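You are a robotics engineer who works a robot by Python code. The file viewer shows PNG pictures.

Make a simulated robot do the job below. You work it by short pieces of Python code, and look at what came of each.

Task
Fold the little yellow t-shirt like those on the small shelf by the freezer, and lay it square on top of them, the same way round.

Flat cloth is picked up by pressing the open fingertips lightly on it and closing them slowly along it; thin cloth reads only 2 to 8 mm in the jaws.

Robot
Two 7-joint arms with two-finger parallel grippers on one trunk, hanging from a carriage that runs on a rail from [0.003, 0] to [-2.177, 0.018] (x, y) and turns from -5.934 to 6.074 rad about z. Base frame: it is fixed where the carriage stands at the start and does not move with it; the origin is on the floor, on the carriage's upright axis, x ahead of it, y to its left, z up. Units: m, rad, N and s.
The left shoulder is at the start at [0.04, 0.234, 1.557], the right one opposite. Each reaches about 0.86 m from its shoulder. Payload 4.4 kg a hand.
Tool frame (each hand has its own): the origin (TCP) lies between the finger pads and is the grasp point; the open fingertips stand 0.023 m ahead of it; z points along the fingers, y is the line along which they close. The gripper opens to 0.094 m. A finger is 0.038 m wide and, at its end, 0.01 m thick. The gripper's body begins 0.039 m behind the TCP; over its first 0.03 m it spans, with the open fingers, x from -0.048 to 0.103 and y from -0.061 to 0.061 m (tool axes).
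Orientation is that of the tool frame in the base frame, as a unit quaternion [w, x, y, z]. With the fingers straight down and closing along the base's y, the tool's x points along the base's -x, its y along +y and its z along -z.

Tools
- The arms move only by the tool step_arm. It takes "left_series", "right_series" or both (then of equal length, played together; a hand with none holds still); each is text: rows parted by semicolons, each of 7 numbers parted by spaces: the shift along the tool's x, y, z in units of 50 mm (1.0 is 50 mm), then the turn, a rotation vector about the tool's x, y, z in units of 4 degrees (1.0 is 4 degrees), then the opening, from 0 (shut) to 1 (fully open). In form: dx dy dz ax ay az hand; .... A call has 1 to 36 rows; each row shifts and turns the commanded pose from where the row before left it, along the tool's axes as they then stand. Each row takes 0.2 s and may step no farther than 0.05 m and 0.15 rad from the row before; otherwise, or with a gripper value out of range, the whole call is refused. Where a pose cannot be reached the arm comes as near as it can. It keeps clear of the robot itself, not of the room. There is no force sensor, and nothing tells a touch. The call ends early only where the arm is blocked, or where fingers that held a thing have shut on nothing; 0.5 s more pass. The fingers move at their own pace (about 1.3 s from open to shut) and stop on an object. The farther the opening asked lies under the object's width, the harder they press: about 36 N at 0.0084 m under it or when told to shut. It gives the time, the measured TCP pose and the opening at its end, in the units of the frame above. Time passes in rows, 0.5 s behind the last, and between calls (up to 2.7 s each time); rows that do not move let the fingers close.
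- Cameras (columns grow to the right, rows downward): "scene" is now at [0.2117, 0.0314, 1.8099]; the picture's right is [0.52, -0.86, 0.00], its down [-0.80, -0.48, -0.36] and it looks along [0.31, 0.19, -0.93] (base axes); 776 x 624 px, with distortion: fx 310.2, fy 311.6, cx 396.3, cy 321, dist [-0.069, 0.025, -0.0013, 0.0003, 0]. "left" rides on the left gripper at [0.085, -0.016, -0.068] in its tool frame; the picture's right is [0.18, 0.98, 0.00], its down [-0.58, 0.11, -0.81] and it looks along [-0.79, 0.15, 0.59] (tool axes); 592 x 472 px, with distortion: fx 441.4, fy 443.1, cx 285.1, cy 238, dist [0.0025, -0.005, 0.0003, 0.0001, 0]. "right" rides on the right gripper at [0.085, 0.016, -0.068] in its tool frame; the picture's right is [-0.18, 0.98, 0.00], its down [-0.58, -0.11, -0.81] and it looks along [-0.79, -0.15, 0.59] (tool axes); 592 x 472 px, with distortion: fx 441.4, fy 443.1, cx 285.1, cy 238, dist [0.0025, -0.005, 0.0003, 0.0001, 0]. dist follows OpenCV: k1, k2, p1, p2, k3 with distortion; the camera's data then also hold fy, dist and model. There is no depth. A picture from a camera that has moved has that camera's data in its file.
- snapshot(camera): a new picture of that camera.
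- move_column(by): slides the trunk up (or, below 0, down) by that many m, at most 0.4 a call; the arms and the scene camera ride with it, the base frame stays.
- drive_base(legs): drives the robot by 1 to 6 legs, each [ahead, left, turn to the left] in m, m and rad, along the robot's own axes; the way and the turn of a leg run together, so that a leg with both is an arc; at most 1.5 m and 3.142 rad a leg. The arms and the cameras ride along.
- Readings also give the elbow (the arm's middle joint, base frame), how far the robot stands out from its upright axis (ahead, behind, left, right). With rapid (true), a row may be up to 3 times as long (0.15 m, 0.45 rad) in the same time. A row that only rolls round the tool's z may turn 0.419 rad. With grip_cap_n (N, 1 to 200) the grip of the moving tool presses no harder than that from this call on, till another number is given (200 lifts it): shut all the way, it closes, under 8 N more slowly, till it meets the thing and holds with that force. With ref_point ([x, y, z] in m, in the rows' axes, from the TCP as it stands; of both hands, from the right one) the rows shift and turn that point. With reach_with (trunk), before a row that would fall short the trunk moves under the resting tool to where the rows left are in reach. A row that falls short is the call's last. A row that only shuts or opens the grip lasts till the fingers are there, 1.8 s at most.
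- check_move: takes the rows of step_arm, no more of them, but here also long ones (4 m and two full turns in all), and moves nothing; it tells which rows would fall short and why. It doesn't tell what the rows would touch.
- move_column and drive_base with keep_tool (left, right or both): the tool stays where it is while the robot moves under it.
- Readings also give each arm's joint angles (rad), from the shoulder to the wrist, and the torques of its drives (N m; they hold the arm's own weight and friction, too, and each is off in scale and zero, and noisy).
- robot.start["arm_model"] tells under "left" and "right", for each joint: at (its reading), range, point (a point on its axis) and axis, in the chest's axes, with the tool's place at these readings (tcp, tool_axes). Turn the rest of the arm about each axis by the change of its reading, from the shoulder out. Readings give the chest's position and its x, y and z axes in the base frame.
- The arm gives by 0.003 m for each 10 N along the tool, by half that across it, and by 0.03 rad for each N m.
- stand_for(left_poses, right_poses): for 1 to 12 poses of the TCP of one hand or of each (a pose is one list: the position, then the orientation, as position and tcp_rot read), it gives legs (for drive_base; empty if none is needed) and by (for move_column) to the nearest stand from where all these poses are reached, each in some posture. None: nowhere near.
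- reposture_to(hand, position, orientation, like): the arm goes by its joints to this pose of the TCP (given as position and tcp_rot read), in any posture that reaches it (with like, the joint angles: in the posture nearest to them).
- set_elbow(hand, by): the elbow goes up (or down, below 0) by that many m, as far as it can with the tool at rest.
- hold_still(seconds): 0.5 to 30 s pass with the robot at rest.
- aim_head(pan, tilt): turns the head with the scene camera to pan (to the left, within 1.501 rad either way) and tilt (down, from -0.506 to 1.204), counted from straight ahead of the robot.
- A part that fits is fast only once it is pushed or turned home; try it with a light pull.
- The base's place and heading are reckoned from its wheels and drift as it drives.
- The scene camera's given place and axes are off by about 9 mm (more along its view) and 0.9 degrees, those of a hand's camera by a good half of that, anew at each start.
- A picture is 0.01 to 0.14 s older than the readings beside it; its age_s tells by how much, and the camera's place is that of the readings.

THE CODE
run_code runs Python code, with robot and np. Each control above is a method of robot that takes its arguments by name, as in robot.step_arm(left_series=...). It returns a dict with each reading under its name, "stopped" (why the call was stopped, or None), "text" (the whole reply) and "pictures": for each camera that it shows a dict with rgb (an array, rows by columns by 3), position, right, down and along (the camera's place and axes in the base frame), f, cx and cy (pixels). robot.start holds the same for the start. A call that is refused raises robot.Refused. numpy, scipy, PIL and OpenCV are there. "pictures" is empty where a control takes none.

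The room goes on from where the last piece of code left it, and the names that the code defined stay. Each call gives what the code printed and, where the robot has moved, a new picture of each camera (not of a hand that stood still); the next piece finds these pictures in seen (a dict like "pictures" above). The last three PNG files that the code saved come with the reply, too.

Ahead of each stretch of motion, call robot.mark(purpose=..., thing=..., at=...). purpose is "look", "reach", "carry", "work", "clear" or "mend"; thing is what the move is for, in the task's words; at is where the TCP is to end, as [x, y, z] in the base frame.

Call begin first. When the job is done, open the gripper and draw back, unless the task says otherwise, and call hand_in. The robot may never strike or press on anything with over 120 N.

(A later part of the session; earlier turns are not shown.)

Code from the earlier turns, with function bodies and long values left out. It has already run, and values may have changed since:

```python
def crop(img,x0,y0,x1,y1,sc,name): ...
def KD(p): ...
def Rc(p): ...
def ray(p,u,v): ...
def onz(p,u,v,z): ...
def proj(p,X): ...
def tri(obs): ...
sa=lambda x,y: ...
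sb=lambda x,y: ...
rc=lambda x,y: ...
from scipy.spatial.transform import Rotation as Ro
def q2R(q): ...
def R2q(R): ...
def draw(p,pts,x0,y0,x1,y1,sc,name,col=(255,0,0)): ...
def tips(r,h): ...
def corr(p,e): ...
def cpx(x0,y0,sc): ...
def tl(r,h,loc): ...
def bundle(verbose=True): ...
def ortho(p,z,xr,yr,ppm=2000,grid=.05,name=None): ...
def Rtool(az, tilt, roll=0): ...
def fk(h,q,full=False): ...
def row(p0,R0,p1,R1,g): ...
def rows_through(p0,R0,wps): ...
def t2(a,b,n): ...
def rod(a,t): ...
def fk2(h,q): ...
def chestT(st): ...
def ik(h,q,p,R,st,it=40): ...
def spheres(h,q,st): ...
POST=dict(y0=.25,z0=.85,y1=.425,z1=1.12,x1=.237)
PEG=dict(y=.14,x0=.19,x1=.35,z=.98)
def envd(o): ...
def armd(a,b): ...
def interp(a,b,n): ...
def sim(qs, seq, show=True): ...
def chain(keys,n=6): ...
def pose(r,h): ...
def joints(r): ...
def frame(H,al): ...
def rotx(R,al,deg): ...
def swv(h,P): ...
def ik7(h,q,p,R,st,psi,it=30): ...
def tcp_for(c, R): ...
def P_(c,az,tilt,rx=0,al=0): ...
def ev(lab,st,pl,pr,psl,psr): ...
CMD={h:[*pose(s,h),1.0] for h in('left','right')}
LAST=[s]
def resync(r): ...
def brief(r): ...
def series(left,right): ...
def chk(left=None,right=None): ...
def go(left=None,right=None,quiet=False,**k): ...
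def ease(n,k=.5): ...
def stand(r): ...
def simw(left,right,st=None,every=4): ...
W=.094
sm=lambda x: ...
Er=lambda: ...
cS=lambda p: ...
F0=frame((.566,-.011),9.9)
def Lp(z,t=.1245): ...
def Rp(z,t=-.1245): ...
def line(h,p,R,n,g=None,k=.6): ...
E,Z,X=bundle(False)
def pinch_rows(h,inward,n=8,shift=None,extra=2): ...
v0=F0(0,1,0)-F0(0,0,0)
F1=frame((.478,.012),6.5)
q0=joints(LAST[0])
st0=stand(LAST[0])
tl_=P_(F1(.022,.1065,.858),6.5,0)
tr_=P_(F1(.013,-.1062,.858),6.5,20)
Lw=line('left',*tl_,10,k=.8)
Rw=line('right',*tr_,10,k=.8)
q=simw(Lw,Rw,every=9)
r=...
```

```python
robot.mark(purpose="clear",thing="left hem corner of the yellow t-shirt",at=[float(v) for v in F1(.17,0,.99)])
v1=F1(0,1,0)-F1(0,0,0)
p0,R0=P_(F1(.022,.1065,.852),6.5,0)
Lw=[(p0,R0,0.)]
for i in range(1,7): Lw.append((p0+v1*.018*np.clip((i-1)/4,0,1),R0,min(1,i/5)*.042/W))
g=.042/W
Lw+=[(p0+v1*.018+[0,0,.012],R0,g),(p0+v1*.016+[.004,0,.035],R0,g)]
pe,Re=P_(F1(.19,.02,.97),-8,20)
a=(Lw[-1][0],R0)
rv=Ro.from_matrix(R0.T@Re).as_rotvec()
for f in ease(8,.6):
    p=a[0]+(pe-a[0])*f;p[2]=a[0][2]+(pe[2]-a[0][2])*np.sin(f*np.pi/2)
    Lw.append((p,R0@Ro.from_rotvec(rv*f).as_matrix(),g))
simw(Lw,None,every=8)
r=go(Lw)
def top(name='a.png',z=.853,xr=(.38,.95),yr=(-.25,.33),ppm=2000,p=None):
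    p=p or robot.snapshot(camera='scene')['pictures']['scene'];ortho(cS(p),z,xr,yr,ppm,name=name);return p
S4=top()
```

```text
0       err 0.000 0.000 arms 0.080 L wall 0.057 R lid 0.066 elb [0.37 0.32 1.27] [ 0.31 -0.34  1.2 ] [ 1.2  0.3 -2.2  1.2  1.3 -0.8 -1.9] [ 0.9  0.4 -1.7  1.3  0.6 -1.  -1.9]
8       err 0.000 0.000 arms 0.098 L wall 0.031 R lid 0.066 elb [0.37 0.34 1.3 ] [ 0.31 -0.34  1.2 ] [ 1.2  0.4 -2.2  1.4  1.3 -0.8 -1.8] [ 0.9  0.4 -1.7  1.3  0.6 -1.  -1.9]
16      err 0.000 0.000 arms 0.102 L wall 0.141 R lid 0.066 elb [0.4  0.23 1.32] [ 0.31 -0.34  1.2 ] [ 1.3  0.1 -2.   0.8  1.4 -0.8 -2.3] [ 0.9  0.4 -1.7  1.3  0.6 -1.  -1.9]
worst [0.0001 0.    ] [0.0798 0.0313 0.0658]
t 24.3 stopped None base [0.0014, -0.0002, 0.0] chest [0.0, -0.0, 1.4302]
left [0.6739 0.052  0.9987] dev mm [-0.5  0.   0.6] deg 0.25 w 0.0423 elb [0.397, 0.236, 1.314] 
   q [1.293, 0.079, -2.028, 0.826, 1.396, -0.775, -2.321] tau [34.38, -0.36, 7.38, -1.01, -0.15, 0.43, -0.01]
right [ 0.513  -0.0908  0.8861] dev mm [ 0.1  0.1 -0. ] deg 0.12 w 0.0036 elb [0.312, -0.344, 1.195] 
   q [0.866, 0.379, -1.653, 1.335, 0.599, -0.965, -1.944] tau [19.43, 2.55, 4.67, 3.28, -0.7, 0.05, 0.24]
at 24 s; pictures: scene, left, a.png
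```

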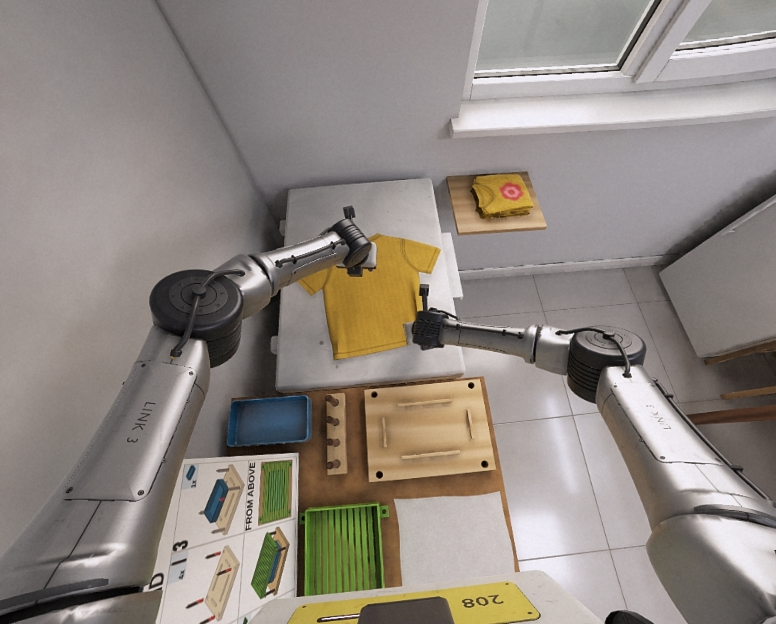

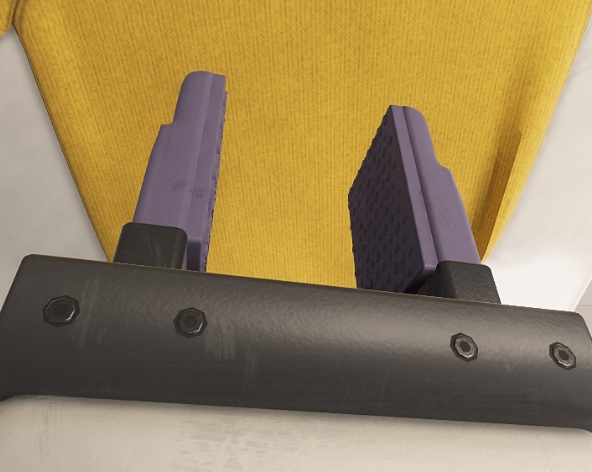

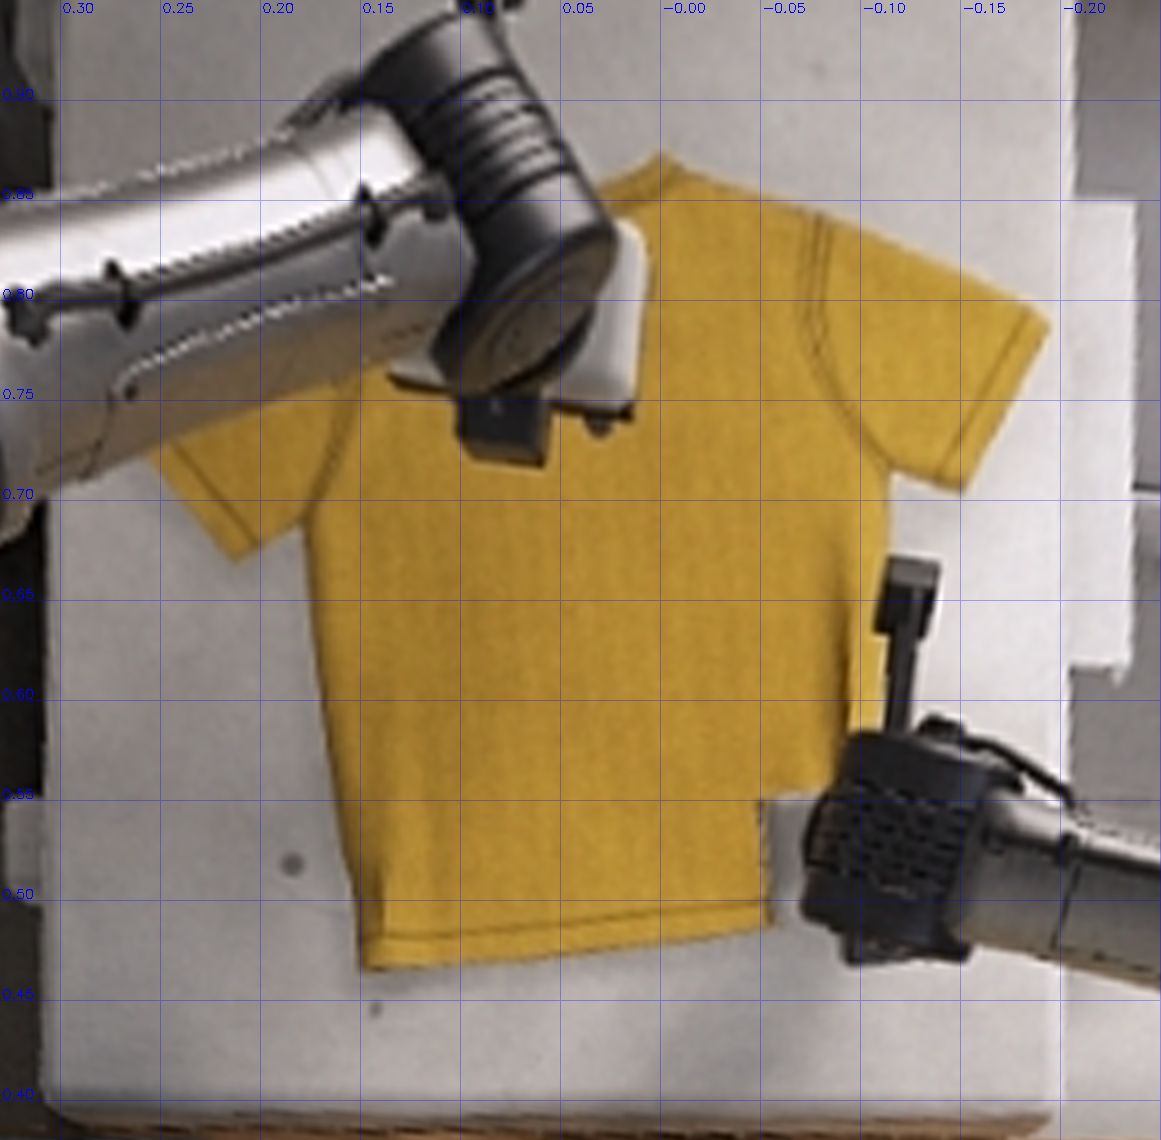

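```python
AL=5.3;F2=frame((.478,.012),AL)
def st_of(F,p):
    o=F(0,0,0);d=np.array(p)-o;return d@(F(1,0,0)-o),d@(F(0,1,0)-o)
def uv(az): return np.array([np.cos(np.radians(az)),np.sin(np.radians(az)),0])
def PL(c,az,tilt,lean=0):
    R=Rtool(az,tilt,180);off=R@np.array([-.019*min(1,np.sin(np.radians(tilt))/.3),0,.023]);Q=Ro.from_rotvec(np.radians(lean)*uv(az)).as_matrix()
    return np.array(c)-Q@off,Q@R
def fold_arc(F,al,side,far,near,azf,n=18,leanf=35,leann=30,zend=(.868,.866),ext=.1686,tf=30,tn=20,aznear=None):
    # side=-1: right flap. far/near=(s,L). returns pose lists
    Ls=[];Rs=[];aznear=al if aznear is None else aznear
    for f in ease(n,.5):
        th=np.pi*f;b=ext/2-.010*np.sin(th);o=[]
        for (s_,Lg),ze in zip((far,near),zend):
            o.append(F(s_,side*(b+(Lg-b)*np.cos(th)),.854+(ze-.854)*f+.92*(Lg-b)*np.sin(th)))
        Ls.append(PL(o[0],al+(azf-al)*np.cos(th),tf+8*np.sin(th),side*leanf*sm(f)))
        Rs.append(PL(o[1],aznear,tn,side*leann*sm(f)))
    return Ls,Rs
cuff=np.array([.7455,-.1725,0]);azf=-27.4;nin=uv(azf+90)
cS0=cuff+nin*.0255;cS1=cuff+nin*.0435
far=st_of(F2,cS1);far=(far[0],-far[1]);near=st_of(F2,F1(.013,-.1062,0));near=(near[0],-near[1]);print(far,near)
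q0=joints(LAST[0]);st0=stand(LAST[0]);cl=tuple(CMD['left'][:2]);cr=tuple(CMD['right'][:2])
for st,lf,ln in(((-27,1.29),35,30),((-24,1.26),35,30),((-27,1.29),30,15)):
    print(st,lf,ln)
    keys=[('now',st0,cl,cr),('turn',(st[0],st0[1]),cl,cr),('down',st,cl,cr),('over',st,PL(cS0+[0,0,.90],azf,30),cr),('sleeve',st,PL(cS0+[0,0,.852],azf,30),cr),('pinch',st,PL(cS1+[0,0,.852],azf,30),cr)]
    seq=chain(keys,8);Ls,Rs=fold_arc(F2,AL,-1,far,near,azf,leanf=lf,leann=ln,aznear=6.5)
    seq+=[('f%d'%i if i%6==5 else '',st,a,b) for i,(a,b) in enumerate(zip(Ls,Rs))]
    q,o=sim(q0,seq);print('worst',o[:,:2].max(0),o[:,2:].min(0))
```

```text
(np.float64(0.27281443732126315), np.float64(0.17181461994238978)) (np.float64(0.015221233876785496), np.float64(0.10590445712654493))
(-27, 1.29) 35 30
now     err 0.000 0.000 arms 0.103 L wall 0.140 R lid 0.065 elb [0.4  0.24 1.31] [ 0.31 -0.34  1.2 ] [ 1.3  0.1 -2.   0.8  1.4 -0.8 -2.3] [ 0.9  0.4 -1.7  1.3  0.6 -1.  -1.9]
turn    err 0.000 0.000 arms 0.103 L wall 0.100 R lid 0.066 elb [0.5  0.27 1.37] [ 0.22 -0.26  1.2 ] [ 1.4  0.8 -2.2  1.4  1.1 -0.7 -1.7] [ 0.9 -0.2 -1.7  0.8  0.8 -0.8 -2.4]
down    err 0.000 0.000 arms 0.103 L wall 0.055 R lid 0.065 elb [0.49 0.32 1.3 ] [ 0.24 -0.33  1.11] [ 1.7  0.9 -2.2  1.7  1.2 -0.9 -1.8] [ 1.1 -0.  -1.7  1.3  0.8 -1.2 -2.3]
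over    err 0.000 0.000 arms 0.054 L lid 0.104 R lid 0.065 elb [0.5  0.11 1.22] [ 0.24 -0.33  1.11] [ 1.4  0.3 -2.   0.8  1.4 -0.7 -2.4] [ 1.1 -0.  -1.7  1.3  0.8 -1.2 -2.3]
sleeve  err 0.000 0.000 arms 0.033 L lid 0.056 R lid 0.065 elb [0.49 0.09 1.18] [ 0.24 -0.33  1.11] [ 1.3  0.2 -2.   0.7  1.4 -0.6 -2.5] [ 1.1 -0.  -1.7  1.3  0.8 -1.2 -2.3]
pinch   err 0.000 0.000 arms 0.039 L lid 0.056 R lid 0.065 elb [0.49 0.1  1.18] [ 0.24 -0.33  1.11] [ 1.3  0.3 -2.   0.7  1.5 -0.6 -2.5] [ 1.1 -0.  -1.7  1.3  0.8 -1.2 -2.3]
f5      err 0.000 0.000 arms 0.039 L lid 0.124 R lid 0.082 elb [0.52 0.18 1.25] [ 0.26 -0.32  1.13] [ 1.5  0.5 -2.1  1.2  1.1 -0.6 -1.8] [ 1.1 -0.1 -1.7  1.3  0.8 -1.3 -2.2]
f11     err 0.000 0.000 arms 0.020 L wall 0.075 R lid 0.070 elb [0.5  0.3  1.23] [ 0.27 -0.24  1.14] [ 1.4  0.8 -1.9  1.5  0.6 -0.9 -0.8] [ 1.1 -0.3 -1.8  1.2  0.7 -1.5 -2.1]
f17     err 0.000 0.000 arms 0.013 L lid 0.038 R lid 0.045 elb [0.49 0.3  1.19] [ 0.27 -0.22  1.13] [ 1.2  0.8 -1.9  1.4  0.4 -0.8 -0.5] [ 1.1 -0.4 -1.9  1.1  0.7 -1.5 -2.2]
worst [0.0002 0.0002] [0.0098 0.0376 0.0447]
(-24, 1.26) 35 30
now     err 0.000 0.000 arms 0.103 L wall 0.140 R lid 0.065 elb [0.4  0.24 1.31] [ 0.31 -0.34  1.2 ] [ 1.3  0.1 -2.   0.8  1.4 -0.8 -2.3] [ 0.9  0.4 -1.7  1.3  0.6 -1.  -1.9]
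turn    err 0.000 0.000 arms 0.103 L wall 0.101 R lid 0.066 elb [0.49 0.27 1.36] [ 0.23 -0.27  1.19] [ 1.4  0.7 -2.2  1.4  1.1 -0.7 -1.8] [ 0.9 -0.1 -1.7  0.9  0.8 -0.9 -2.3]
down    err 0.000 0.000 arms 0.103 L wall 0.051 R lid 0.065 elb [0.48 0.32 1.29] [ 0.26 -0.35  1.1 ] [ 1.7  0.8 -2.1  1.7  1.3 -1.  -1.9] [ 1.1  0.  -1.6  1.4  0.9 -1.2 -2.2]
over    err 0.000 0.000 arms 0.055 L lid 0.104 R lid 0.065 elb [0.49 0.11 1.2 ] [ 0.26 -0.35  1.1 ] [ 1.4  0.3 -2.   0.8  1.4 -0.7 -2.4] [ 1.1  0.  -1.6  1.4  0.9 -1.2 -2.2]
sleeve  err 0.000 0.000 arms 0.033 L lid 0.056 R lid 0.065 elb [0.48 0.09 1.16] [ 0.26 -0.35  1.1 ] [ 1.3  0.2 -2.   0.7  1.5 -0.6 -2.5] [ 1.1  0.  -1.6  1.4  0.9 -1.2 -2.2]
pinch   err 0.000 0.000 arms 0.039 L lid 0.056 R lid 0.065 elb [0.48 0.1  1.16] [ 0.26 -0.35  1.1 ] [ 1.3  0.2 -2.   0.7  1.5 -0.6 -2.6] [ 1.1  0.  -1.6  1.4  0.9 -1.2 -2.2]
f5      err 0.000 0.000 arms 0.039 L lid 0.124 R lid 0.082 elb [0.51 0.19 1.23] [ 0.27 -0.33  1.11] [ 1.5  0.5 -2.1  1.1  1.1 -0.7 -1.9] [ 1.2 -0.  -1.7  1.4  0.8 -1.3 -2.2]
f11     err 0.000 0.000 arms 0.019 L wall 0.072 R lid 0.070 elb [0.49 0.3  1.22] [ 0.29 -0.26  1.13] [ 1.5  0.8 -1.9  1.5  0.6 -0.9 -0.9] [ 1.2 -0.2 -1.8  1.3  0.8 -1.5 -2.1]
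f17     err 0.000 0.000 arms 0.011 L lid 0.038 R lid 0.045 elb [0.48 0.31 1.17] [ 0.29 -0.24  1.12] [ 1.3  0.8 -1.9  1.4  0.5 -0.8 -0.6] [ 1.2 -0.3 -1.8  1.2  0.7 -1.6 -2.1]
worst [0.0002 0.0002] [0.0089 0.0376 0.0447]
(-27, 1.29) 30 15
now     err 0.000 0.000 arms 0.103 L wall 0.140 R lid 0.065 elb [0.4  0.24 1.31] [ 0.31 -0.34  1.2 ] [ 1.3  0.1 -2.   0.8  1.4 -0.8 -2.3] [ 0.9  0.4 -1.7  1.3  0.6 -1.  -1.9]
turn    err 0.000 0.000 arms 0.103 L wall 0.100 R lid 0.066 elb [0.5  0.27 1.37] [ 0.22 -0.26  1.2 ] [ 1.4  0.8 -2.2  1.4  1.1 -0.7 -1.7] [ 0.9 -0.2 -1.7  0.8  0.8 -0.8 -2.4]
down    err 0.000 0.000 arms 0.103 L wall 0.055 R lid 0.065 elb [0.49 0.32 1.3 ] [ 0.24 -0.33  1.11] [ 1.7  0.9 -2.2  1.7  1.2 -0.9 -1.8] [ 1.1 -0.  -1.7  1.3  0.8 -1.2 -2.3]
over    err 0.000 0.000 arms 0.054 L lid 0.104 R lid 0.065 elb [0.5  0.11 1.22] [ 0.24 -0.33  1.11] [ 1.4  0.3 -2.   0.8  1.4 -0.7 -2.4] [ 1.1 -0.  -1.7  1.3  0.8 -1.2 -2.3]
sleeve  err 0.000 0.000 arms 0.033 L lid 0.056 R lid 0.065 elb [0.49 0.09 1.18] [ 0.24 -0.33  1.11] [ 1.3  0.2 -2.   0.7  1.4 -0.6 -2.5] [ 1.1 -0.  -1.7  1.3  0.8 -1.2 -2.3]
pinch   err 0.000 0.000 arms 0.039 L lid 0.056 R lid 0.065 elb [0.49 0.1  1.18] [ 0.24 -0.33  1.11] [ 1.3  0.3 -2.   0.7  1.5 -0.6 -2.5] [ 1.1 -0.  -1.7  1.3  0.8 -1.2 -2.3]
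f5      err 0.000 0.000 arms 0.040 L lid 0.125 R lid 0.085 elb [0.52 0.18 1.25] [ 0.25 -0.32  1.12] [ 1.5  0.5 -2.1  1.2  1.1 -0.6 -1.8] [ 1.1 -0.1 -1.7  1.3  0.8 -1.2 -2.2]
f11     err 0.000 0.000 arms 0.030 L wall 0.086 R lid 0.083 elb [0.5  0.29 1.24] [ 0.27 -0.27  1.13] [ 1.4  0.8 -2.   1.5  0.6 -0.9 -0.9] [ 1.1 -0.2 -1.7  1.2  0.8 -1.4 -2.2]
f17     err 0.000 0.000 arms 0.032 L lid 0.044 R lid 0.062 elb [0.49 0.29 1.2 ] [ 0.27 -0.26  1.13] [ 1.3  0.8 -1.9  1.4  0.5 -0.8 -0.6] [ 1.1 -0.2 -1.8  1.2  0.7 -1.4 -2.2]
worst [0.0002 0.0002] [0.027  0.044  0.0616]
at 24 s; pictures: none, as the robot has not moved
```

```python
pS,RS=PL(cS0+[0,0,.885],azf,30)
robot.mark(purpose="reach",thing="right sleeve of the yellow t-shirt",at=[float(v) for v in pS])
r=robot.drive_base(legs=[[0,0,float(np.radians(-27))]],keep_tool='both');LAST[0]=r;brief(r)
if not r['stopped']:
    r=robot.move_column(by=float(1.29-r['chest position'][2]),keep_tool='both');LAST[0]=r;brief(r)
```

```text
t 28.7 stopped None base [0.0011, 0.0035, -0.475] chest [0.0, -0.0001, 1.4306]
left [0.6743 0.0509 0.9983] dev mm [-0.1 -1.1  0.2] deg 0.15 w 0.0423 elb [0.503, 0.275, 1.367] 
   q [1.408, 0.761, -2.173, 1.438, 1.065, -0.73, -1.747] tau [26.7, 0.76, 9.23, -0.78, -0.12, 0.06, -0.1]
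right [ 0.5125 -0.092   0.8856] dev mm [-0.4 -1.1 -0.5] deg 0.21 w 0.0036 elb [0.219, -0.258, 1.194] 
   q [0.869, -0.199, -1.714, 0.784, 0.782, -0.84, -2.423] tau [19.62, -5.88, 3.41, 2.94, -0.55, 0.17, 0.24]
t 31.5 stopped None base [0.001, 0.0035, -0.475] chest [-0.0, -0.0001, 1.29]
left [0.6742 0.0511 0.9988] dev mm [-0.2 -0.9  0.7] deg 0.15 w 0.0423 elb [0.495, 0.32, 1.303] 
   q [1.688, 0.897, -2.145, 1.684, 1.211, -0.955, -1.847] tau [25.5, -1.39, 11.26, -1.03, -0.28, 0.2, -0.02]
right [ 0.5127 -0.0918  0.8868] dev mm [-0.2 -0.9  0.7] deg 0.21 w 0.0036 elb [0.241, -0.332, 1.109] 
   q [1.07, -0.045, -1.637, 1.279, 0.826, -1.164, -2.26] tau [20.6, -3.19, 5.46, 2.57, -0.75, 0.2, 0.2]
at 32 s; pictures: scene
```

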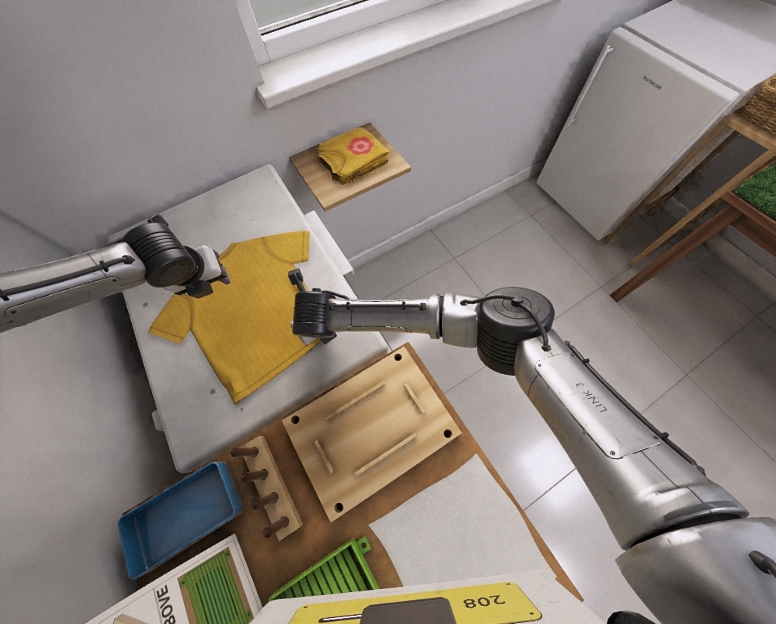

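```python
S5=top('a.png',z=.851,xr=(.33,1.15),yr=(-.30,.35),ppm=1800)
print(proj(cS(S5),[X['spot3'],X['spot4'],X['hole1'],X['hole2'],X['spot2'],X['flower']]))
crop(S5['rgb'],290,105,430,220,9,'b.png')
```

```text
[[211.7229 391.6842]
 [240.5823 409.3838]
 [294.2652 420.1491]
 [396.7006 357.519 ]
 [274.2155 182.267 ]
 [359.6611 145.5748]]
at 32 s; pictures: a.png, b.png
```

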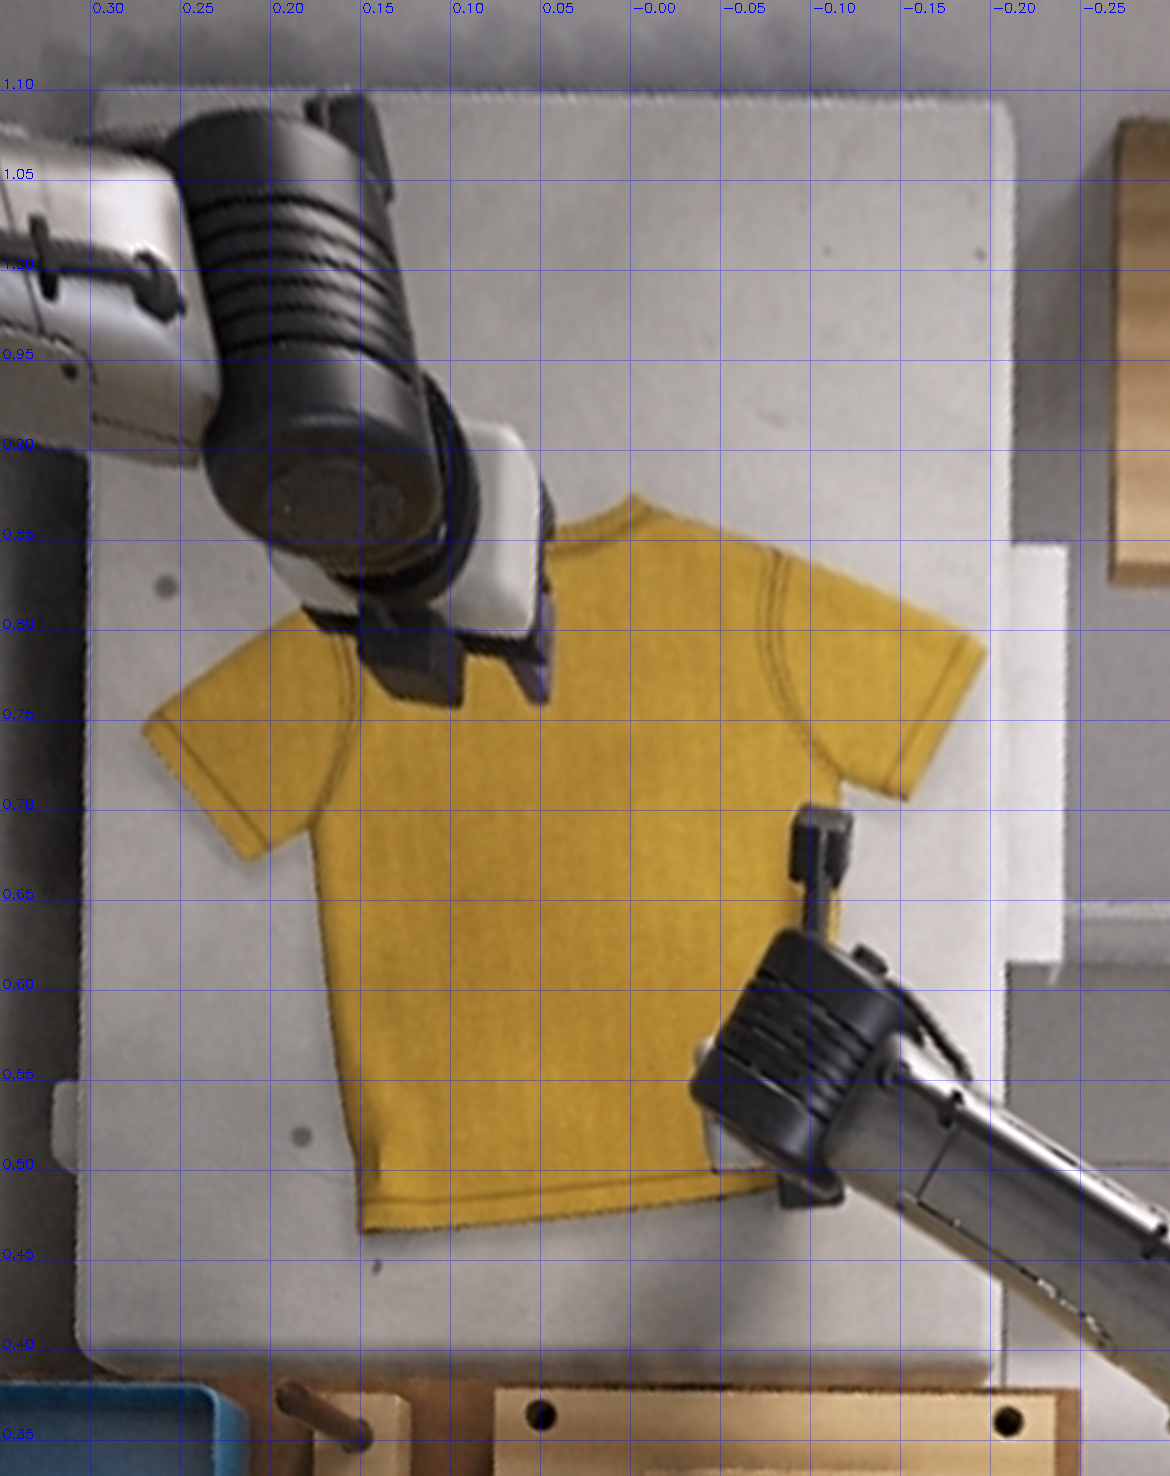

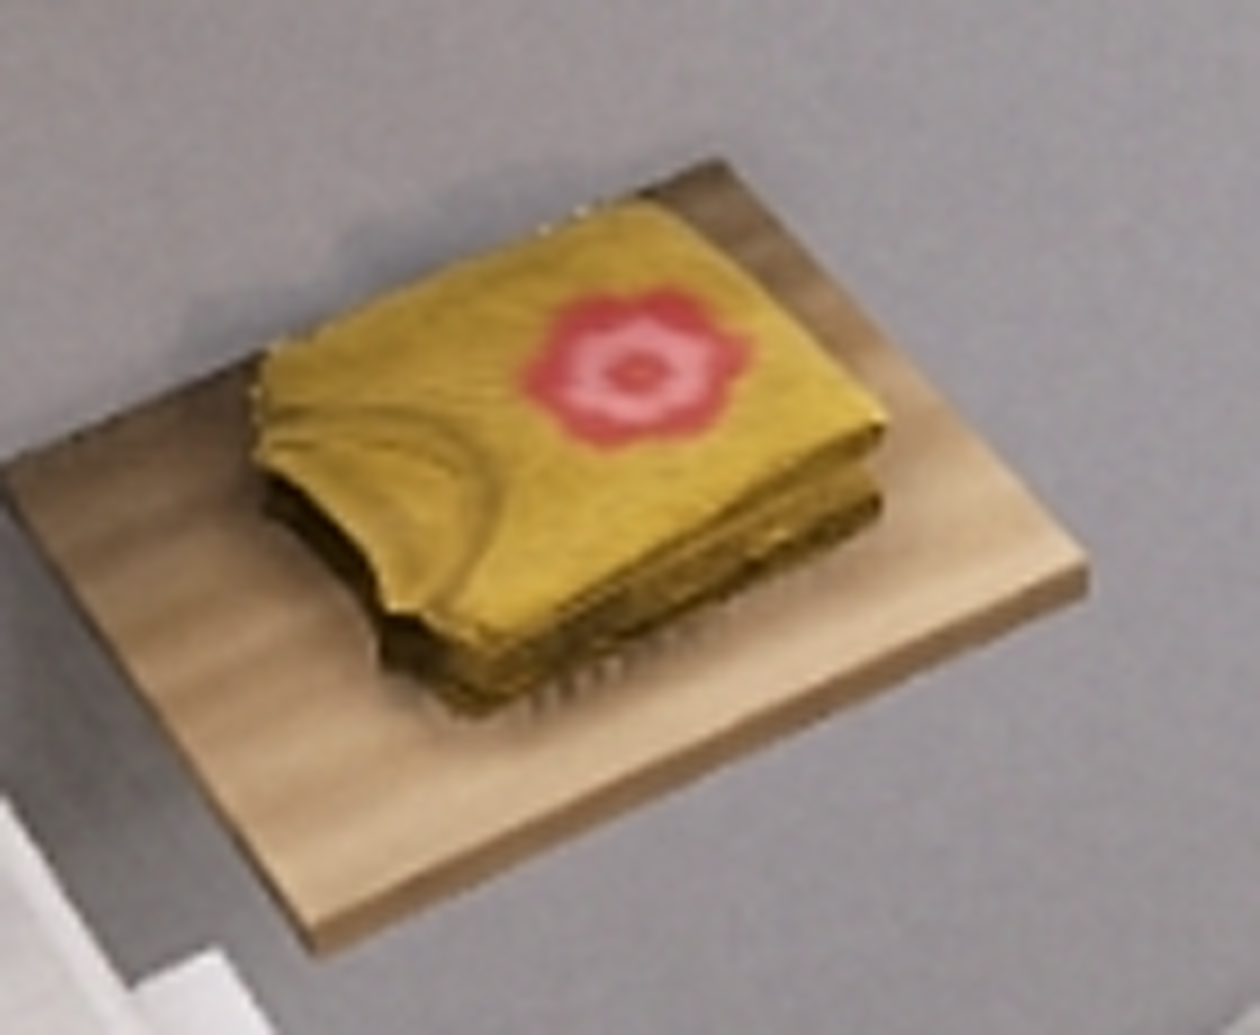

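```python
cuff=np.array([.748,-.175,0]);azf=-27.2;nin=uv(azf+90)
cS0=cuff+nin*.0255;cS1=cuff+nin*.044
def arc_to(h,p,R,n,g=None,zpow=2.5):
    w=line(h,p,R,n,g,k=.7);z0=CMD[h][0][2]
    for e_,f in zip(w,ease(n,.7)): e_[0][2]=z0+(p[2]-z0)*(f**zpow if p[2]<z0 else 1-(1-f)**zpow)
    return w
Lw=arc_to('left',*PL(cS0+[0,0,.860],azf,30),12,zpow=2)
simw(Lw,None,every=6)
r=go(Lw)
```

```text
0       err 0.000 0.000 arms 0.101 L wall 0.061 R lid 0.066 elb [0.5  0.31 1.3 ] [ 0.24 -0.33  1.11] [ 1.7  0.9 -2.1  1.7  1.2 -0.9 -1.9] [ 1.1 -0.  -1.6  1.3  0.8 -1.2 -2.3]
6       err 0.000 0.000 arms 0.065 L lid 0.134 R lid 0.066 elb [0.52 0.2  1.26] [ 0.24 -0.33  1.11] [ 1.5  0.6 -2.1  1.3  1.2 -0.8 -2. ] [ 1.1 -0.  -1.6  1.3  0.8 -1.2 -2.3]
11      err 0.000 0.000 arms 0.037 L lid 0.064 R lid 0.066 elb [0.49 0.09 1.18] [ 0.24 -0.33  1.11] [ 1.3  0.3 -2.   0.7  1.4 -0.6 -2.5] [ 1.1 -0.  -1.6  1.3  0.8 -1.2 -2.3]
worst [0.0001 0.    ] [0.0355 0.0608 0.066 ]
t 34.4 stopped None base [0.001, 0.0035, -0.475] chest [-0.0001, 0.0, 1.2903]
left [ 0.7638 -0.1558  0.8896] dev mm [-0.3 -1.2  0.2] deg 0.34 w 0.0423 elb [0.486, 0.087, 1.178] 
   q [1.297, 0.25, -1.965, 0.661, 1.433, -0.623, -2.496] tau [35.74, -0.18, 6.86, -2.49, -0.08, 0.37, -0.04]
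right [ 0.5127 -0.0916  0.8858] dev mm [-0.2 -0.7 -0.3] deg 0.23 w 0.0036 elb [0.241, -0.332, 1.109] 
   q [1.068, -0.047, -1.639, 1.276, 0.826, -1.162, -2.262] tau [21.29, -2.03, 5.76, 3.3, -0.74, 0.14, 0.26]
at 34 s; pictures: scene, left
```

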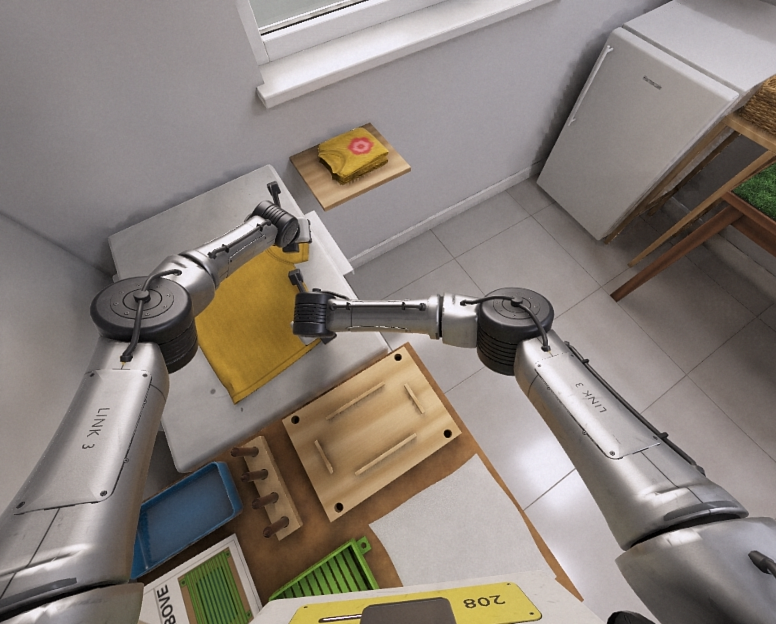

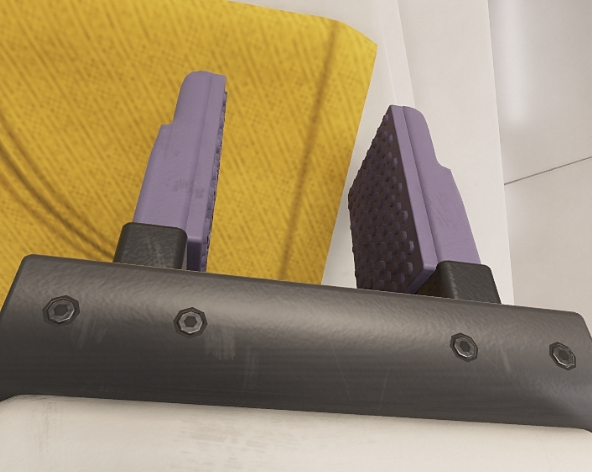

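```python
cL=lambda p:corr(p,E['left']);cR=lambda p:corr(p,E['right'])
Lc_=cL(seen['left'])
e1=onz(Lc_,377,44,.853);e2=onz(Lc_,322,282,.853);print(e1,e2,np.degrees(np.arctan2(*(e1-e2)[1::-1])))
rr=LAST[0]
for sg in(-1,1):
    c=tl(rr,'left',[-.019,sg*.021,.023]);print(c,(c-e2)@nin,(c-e1)@uv(azf),proj(Lc_,c))
```

```text
[ 0.7921 -0.1954  0.853 ] [ 0.7176 -0.1572  0.853 ] -27.147290162350316
[ 0.7688 -0.1349  0.8601] 0.04323506332250475 -0.04838780738778782 [[216.5365 183.4032]]
[ 0.7496 -0.1722  0.8603] 0.001235322373577513 -0.048392321267182306 [[343.2978 200.7562]]
at 34 s; pictures: none, as the robot has not moved
```

```python
cS0=cS0+nin*.003
r=go(line('left',*PL(cS0+[0,0,.8505],azf,30),3))
r=go(pinch_rows('left',nin))
```

```text
t 35.2 stopped None base [0.001, 0.0035, -0.475] chest [0.0002, -0.0001, 1.2904]
left [ 0.7661 -0.1537  0.8819] dev mm [ 0.7 -1.8  2. ] deg 0.38 w 0.0423 elb [0.482, 0.083, 1.171] 
   q [1.274, 0.237, -1.948, 0.618, 1.447, -0.613, -2.534] tau [32.84, 0.47, 5.63, -1.84, -0.09, 0.3, -0.06]
right [ 0.5131 -0.092   0.8859] dev mm [ 0.2 -1.1 -0.2] deg 0.21 w 0.0036 elb [0.241, -0.332, 1.109] 
   q [1.068, -0.047, -1.639, 1.276, 0.826, -1.162, -2.262] tau [21.24, -3.16, 5.82, 2.64, -0.68, 0.15, 0.22]
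t 37.8 stopped None base [0.0011, 0.0035, -0.475] chest [0.0002, -0.0002, 1.2903]
left [ 0.774  -0.1379  0.8819] dev mm [ 0.1 -2.4  2. ] deg 0.38 w 0.0056 elb [0.486, 0.096, 1.171] 
   q [1.272, 0.272, -1.939, 0.637, 1.44, -0.599, -2.55] tau [31.8, 1.06, 5.09, -2.32, -0.13, 0.09, -0.04]
right [ 0.5131 -0.0921  0.8858] dev mm [ 0.2 -1.2 -0.3] deg 0.21 w 0.0036 elb [0.241, -0.332, 1.109] 
   q [1.068, -0.047, -1.639, 1.276, 0.826, -1.162, -2.262] tau [21.37, -3.15, 5.76, 2.95, -0.74, 0.1, 0.24]
at 38 s; pictures: scene, left
```

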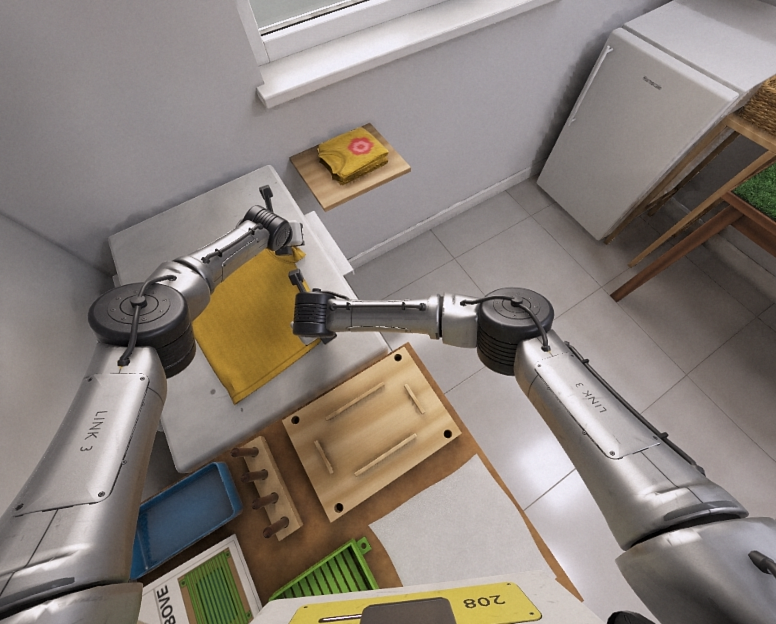

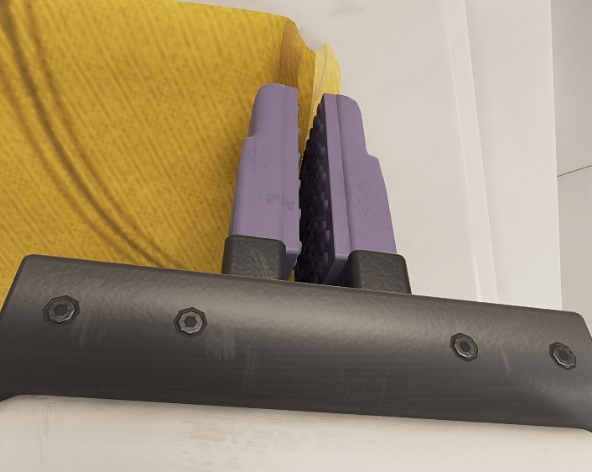

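```python
F2=frame((.479,.010),AL)
def corner(r,h): return tl(r,h,[-.019,0,.023])
far=st_of(F2,corner(LAST[0],'left'));far=(far[0],-far[1]);near=st_of(F2,corner(LAST[0],'right'));near=(near[0],-near[1]);print(far,near)
def fold_arc(F,al,side,far,near,azf,n=22,leanf=30,leann=20,zend=(.868,.867),ext=.1686,tf=30,tn=20,aznear=None,kaz=.8,z0=(.853,.858),tfe=None):
    Ls=[];Rs=[];aznear=al if aznear is None else aznear;tfe=tf if tfe is None else tfe
    for f in ease(n,.5):
        th=np.pi*f;b=ext/2-.010*np.sin(th);o=[]
        for (s_,Lg),ze,zs in zip((far,near),zend,z0):
            o.append(F(s_,side*(b+(Lg-b)*np.cos(th)),zs+(ze-zs)*f+.92*(Lg-b)*np.sin(th)))
        Ls.append((*PL(o[0],al+(azf-al)*(1-(1+kaz)*(1-np.cos(th))/2),tf+(tfe-tf)*f+8*np.sin(th),side*leanf*sm(f)),0.))
        Rs.append((*PL(o[1],aznear,tn,side*leann*sm(f)),0.))
    return Ls,Rs
Lw,Rw=fold_arc(F2,AL,-1,far,near,azf,aznear=6.5)
simw(Lw,Rw,every=7);t=chk(Lw,Rw)
robot.mark(purpose="work",thing="right side and sleeve of the yellow t-shirt (fold in)",at=[float(v) for v in Lw[-1][0]])
if 'every row' in t:
    r=go(Lw,Rw);S6=top()
```

```text
(np.float64(0.2760042097184588), np.float64(0.1720172767445242)) (np.float64(0.014519757794044495), np.float64(0.1049602190093143))
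0       err 0.000 0.000 arms 0.042 L lid 0.064 R lid 0.067 elb [0.49 0.1  1.18] [ 0.24 -0.33  1.11] [ 1.3  0.3 -2.   0.7  1.4 -0.6 -2.5] [ 1.1 -0.  -1.6  1.3  0.8 -1.2 -2.3]
7       err 0.000 0.000 arms 0.042 L lid 0.129 R lid 0.088 elb [0.52 0.19 1.24] [ 0.25 -0.32  1.12] [ 1.5  0.6 -2.   1.2  1.  -0.7 -1.8] [ 1.1 -0.1 -1.7  1.3  0.8 -1.3 -2.2]
14      err 0.000 0.000 arms 0.034 L wall 0.076 R lid 0.079 elb [0.5  0.3  1.23] [ 0.27 -0.26  1.13] [ 1.4  0.8 -1.9  1.5  0.6 -0.8 -1. ] [ 1.1 -0.2 -1.7  1.2  0.7 -1.4 -2.2]
21      err 0.000 0.000 arms 0.038 L lid 0.044 R lid 0.057 elb [0.49 0.3  1.19] [ 0.27 -0.25  1.13] [ 1.2  0.8 -1.8  1.4  0.5 -0.7 -0.8] [ 1.1 -0.3 -1.8  1.2  0.7 -1.4 -2.2]
worst [0.0002 0.0002] [0.0329 0.044  0.0574]
check: every row is in reach
t 42.7 stopped None base [0.001, 0.0035, -0.475] chest [0.0, 0.0, 1.289]
left [0.7498 0.0535 0.894 ] dev mm [-0.3 -0.5  0.5] deg 0.36 w 0.0036 elb [0.488, 0.299, 1.19] 
   q [1.237, 0.826, -1.852, 1.365, 0.536, -0.744, -0.764] tau [26.83, 2.46, 10.76, -0.2, -0.34, 0.17, 0.05]
right [ 0.5083 -0.0423  0.8928] dev mm [ 0.1 -1.  -0.6] deg 0.23 w 0.0036 elb [0.266, -0.254, 1.126] 
   q [1.11, -0.272, -1.787, 1.154, 0.702, -1.408, -2.169] tau [19.84, -3.92, 5.18, 2.07, -0.88, -0.34, 0.22]
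at 43 s; pictures: scene, right, left, a.png
```

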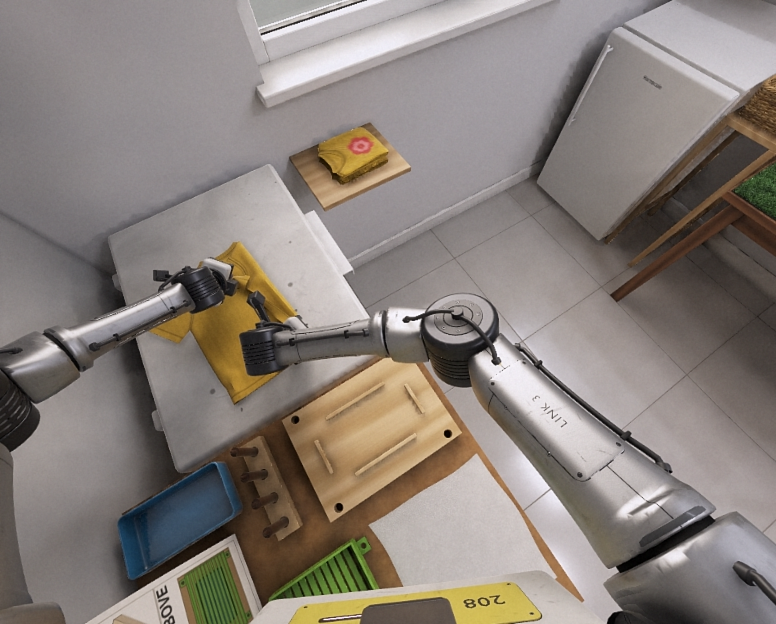

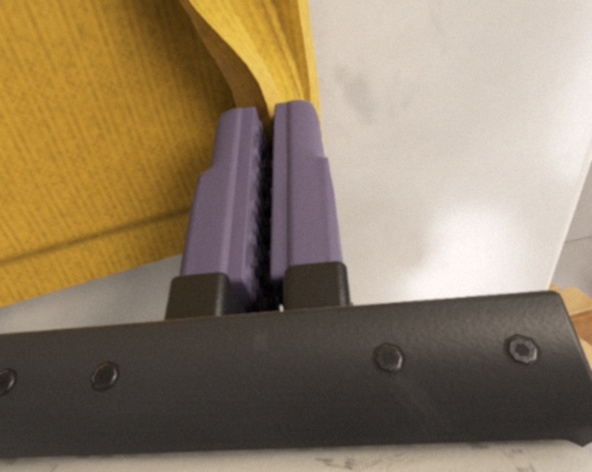

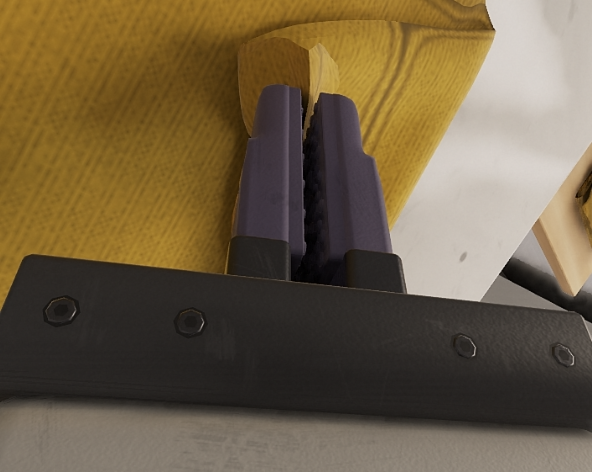

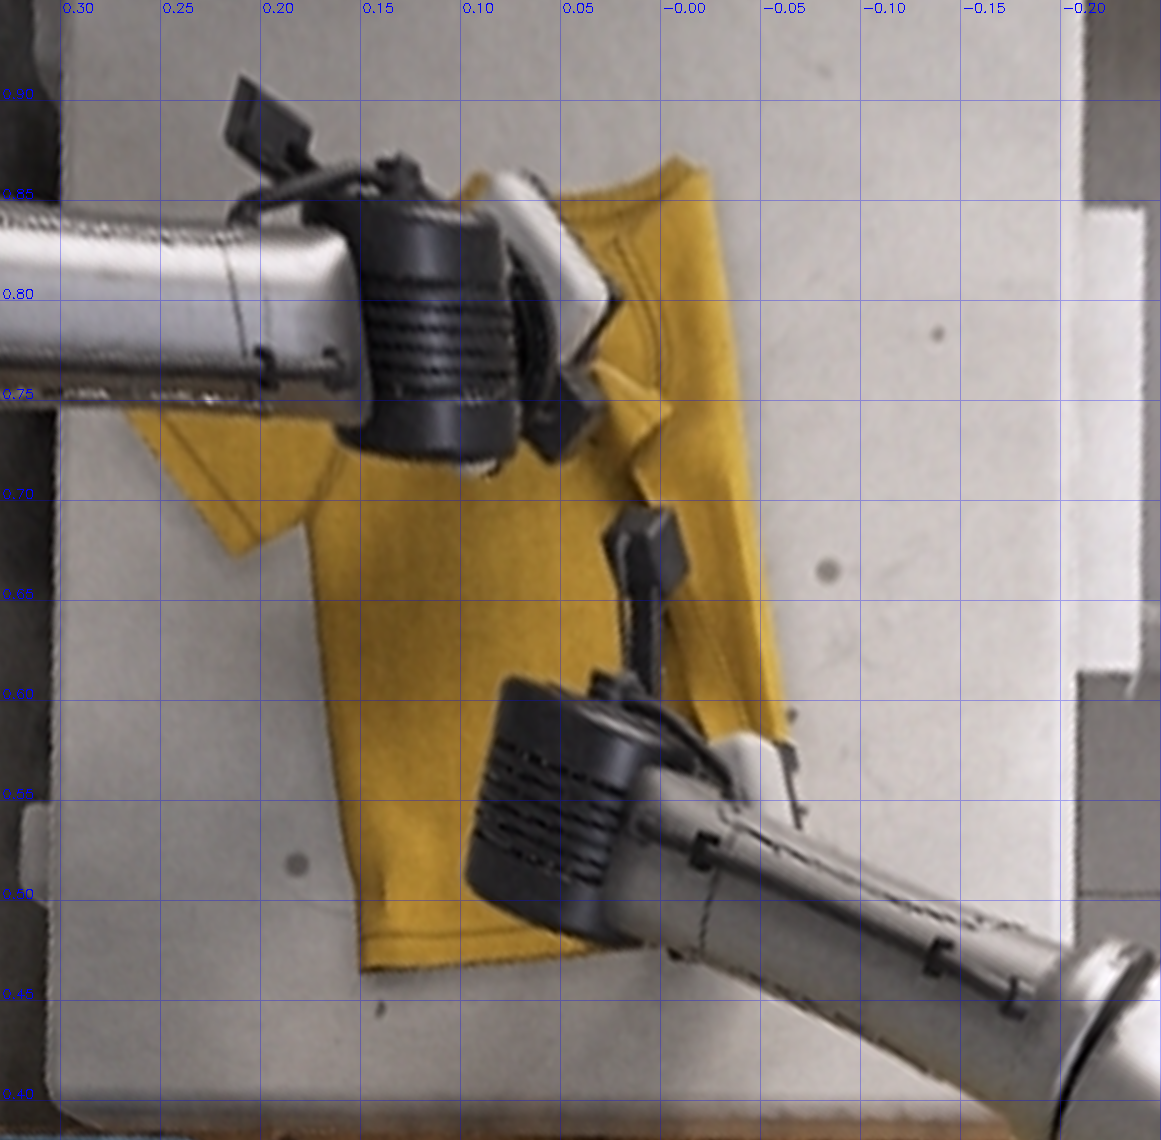

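```python
Lc_=cL(seen['left']);Rc_=cR(seen['right'])
for p,uvs in((Lc_,[(494,33),(445,128),(395,225)]),(Rc_,[(309,0),(318,100)])):
    for z in(.855,.860):
        print(z,[(np.round(onz(p,*a,z)[:2],4).tolist(),np.round(st_of(F2,onz(p,*a,z)),4).tolist()) for a in uvs])
for n,a in(('nR',(.872,-.008)),('nL',(.864,.089)),('Lpit',(.689,.177)),('Lhem',(.465,.150)),('ftop',(.865,-.023)),('fmid',(.70,-.045)),('flow',(.58,-.063))): print(n,np.round(st_of(F2,[*a,0]),4))
crop(S6['rgb'],150,220,330,410,6,'a.png')
```

```text
0.855 [([0.865, -0.0239], [0.3812, -0.0694]), ([0.8217, -0.0334], [0.3372, -0.0749]), ([0.7738, -0.044], [0.2885, -0.081])]
0.86 [([0.8601, -0.0176], [0.3769, -0.0626]), ([0.8186, -0.0267], [0.3348, -0.0679]), ([0.7726, -0.0368], [0.288, -0.0737])]
0.855 [([0.5551, -0.066], [0.0687, -0.0827]), ([0.5269, -0.0681], [0.0405, -0.0822])]
0.86 [([0.5554, -0.0643], [0.0692, -0.081]), ([0.5283, -0.0663], [0.042, -0.0806])]
nR [ 0.3897 -0.0542]
nL [0.3907 0.0431]
Lpit [0.2245 0.1469]
Lhem [-0.001   0.1407]
ftop [ 0.3813 -0.0685]
fmid [ 0.215  -0.0752]
flow [ 0.0938 -0.082 ]
at 43 s; pictures: a.png
```

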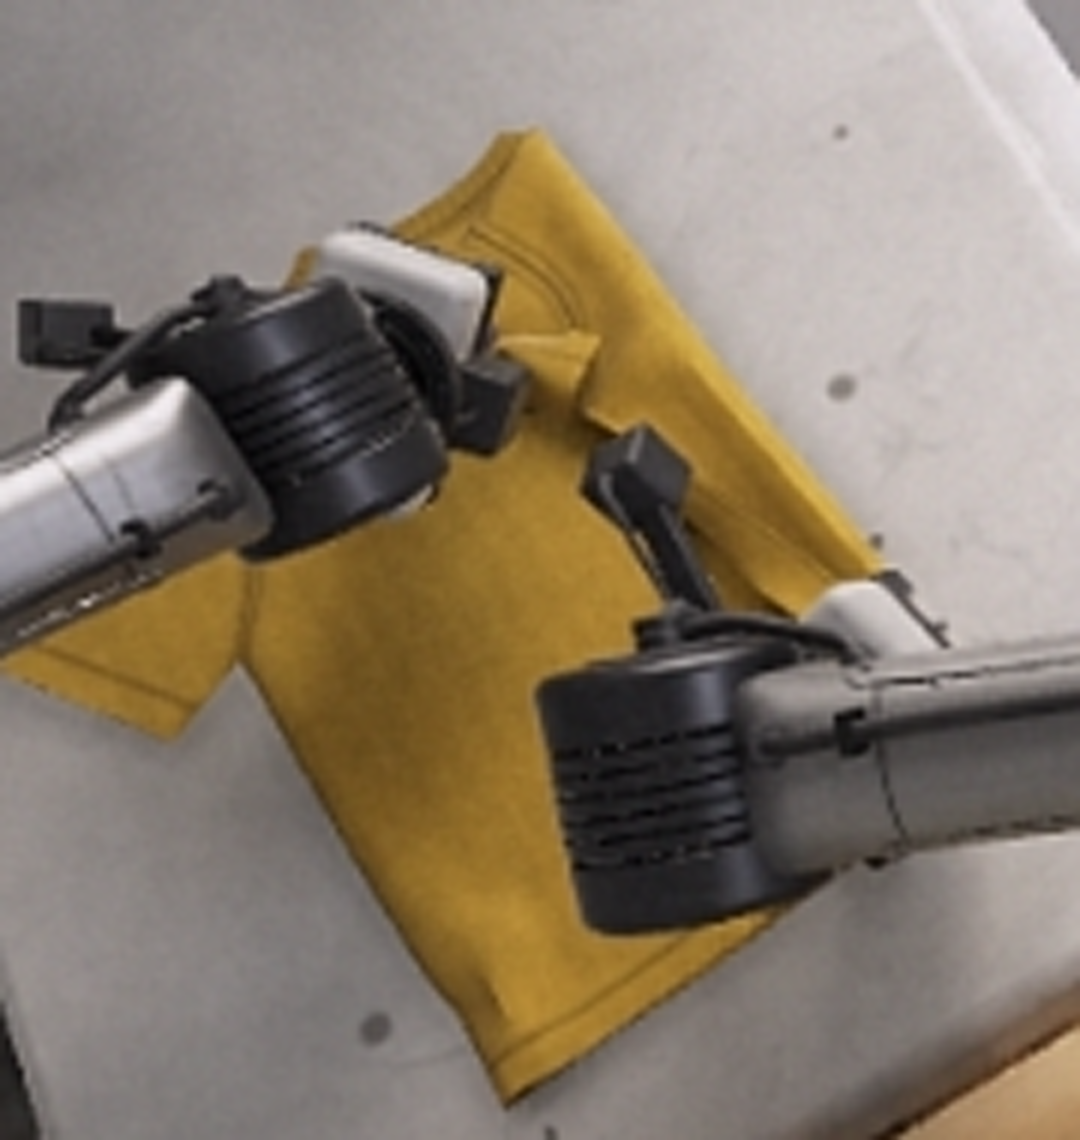

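```python
u2=uv(AL);v2=uv(AL+90)
p0,R0,_=CMD['left']
Lw=[(p0+(-.024*v2+.007*u2)*f+[0,0,.016*np.sin(np.pi*f)],R0,0.) for f in ease(7,.5)]
r=go(Lw);S6=top()
Lc_=cL(seen['left'])
```

```text
t 44.5 stopped None base [0.0011, 0.0035, -0.475] chest [0.0, 0.0, 1.2905]
left [0.7586 0.0296 0.8941] dev mm [-0.7 -1.2  0.6] deg 0.33 w 0.0036 elb [0.495, 0.274, 1.19] 
   q [1.25, 0.756, -1.866, 1.293, 0.571, -0.738, -0.773] tau [28.86, 2.54, 10.44, 0.12, -0.38, 0.02, 0.03]
right [ 0.5083 -0.0422  0.8928] dev mm [ 0.1 -0.9 -0.6] deg 0.21 w 0.0036 elb [0.266, -0.253, 1.127] 
   q [1.108, -0.272, -1.787, 1.15, 0.702, -1.407, -2.169] tau [19.53, -3.95, 5.36, 2.15, -0.93, -0.24, 0.21]
at 44 s; pictures: scene, left, a.png
```

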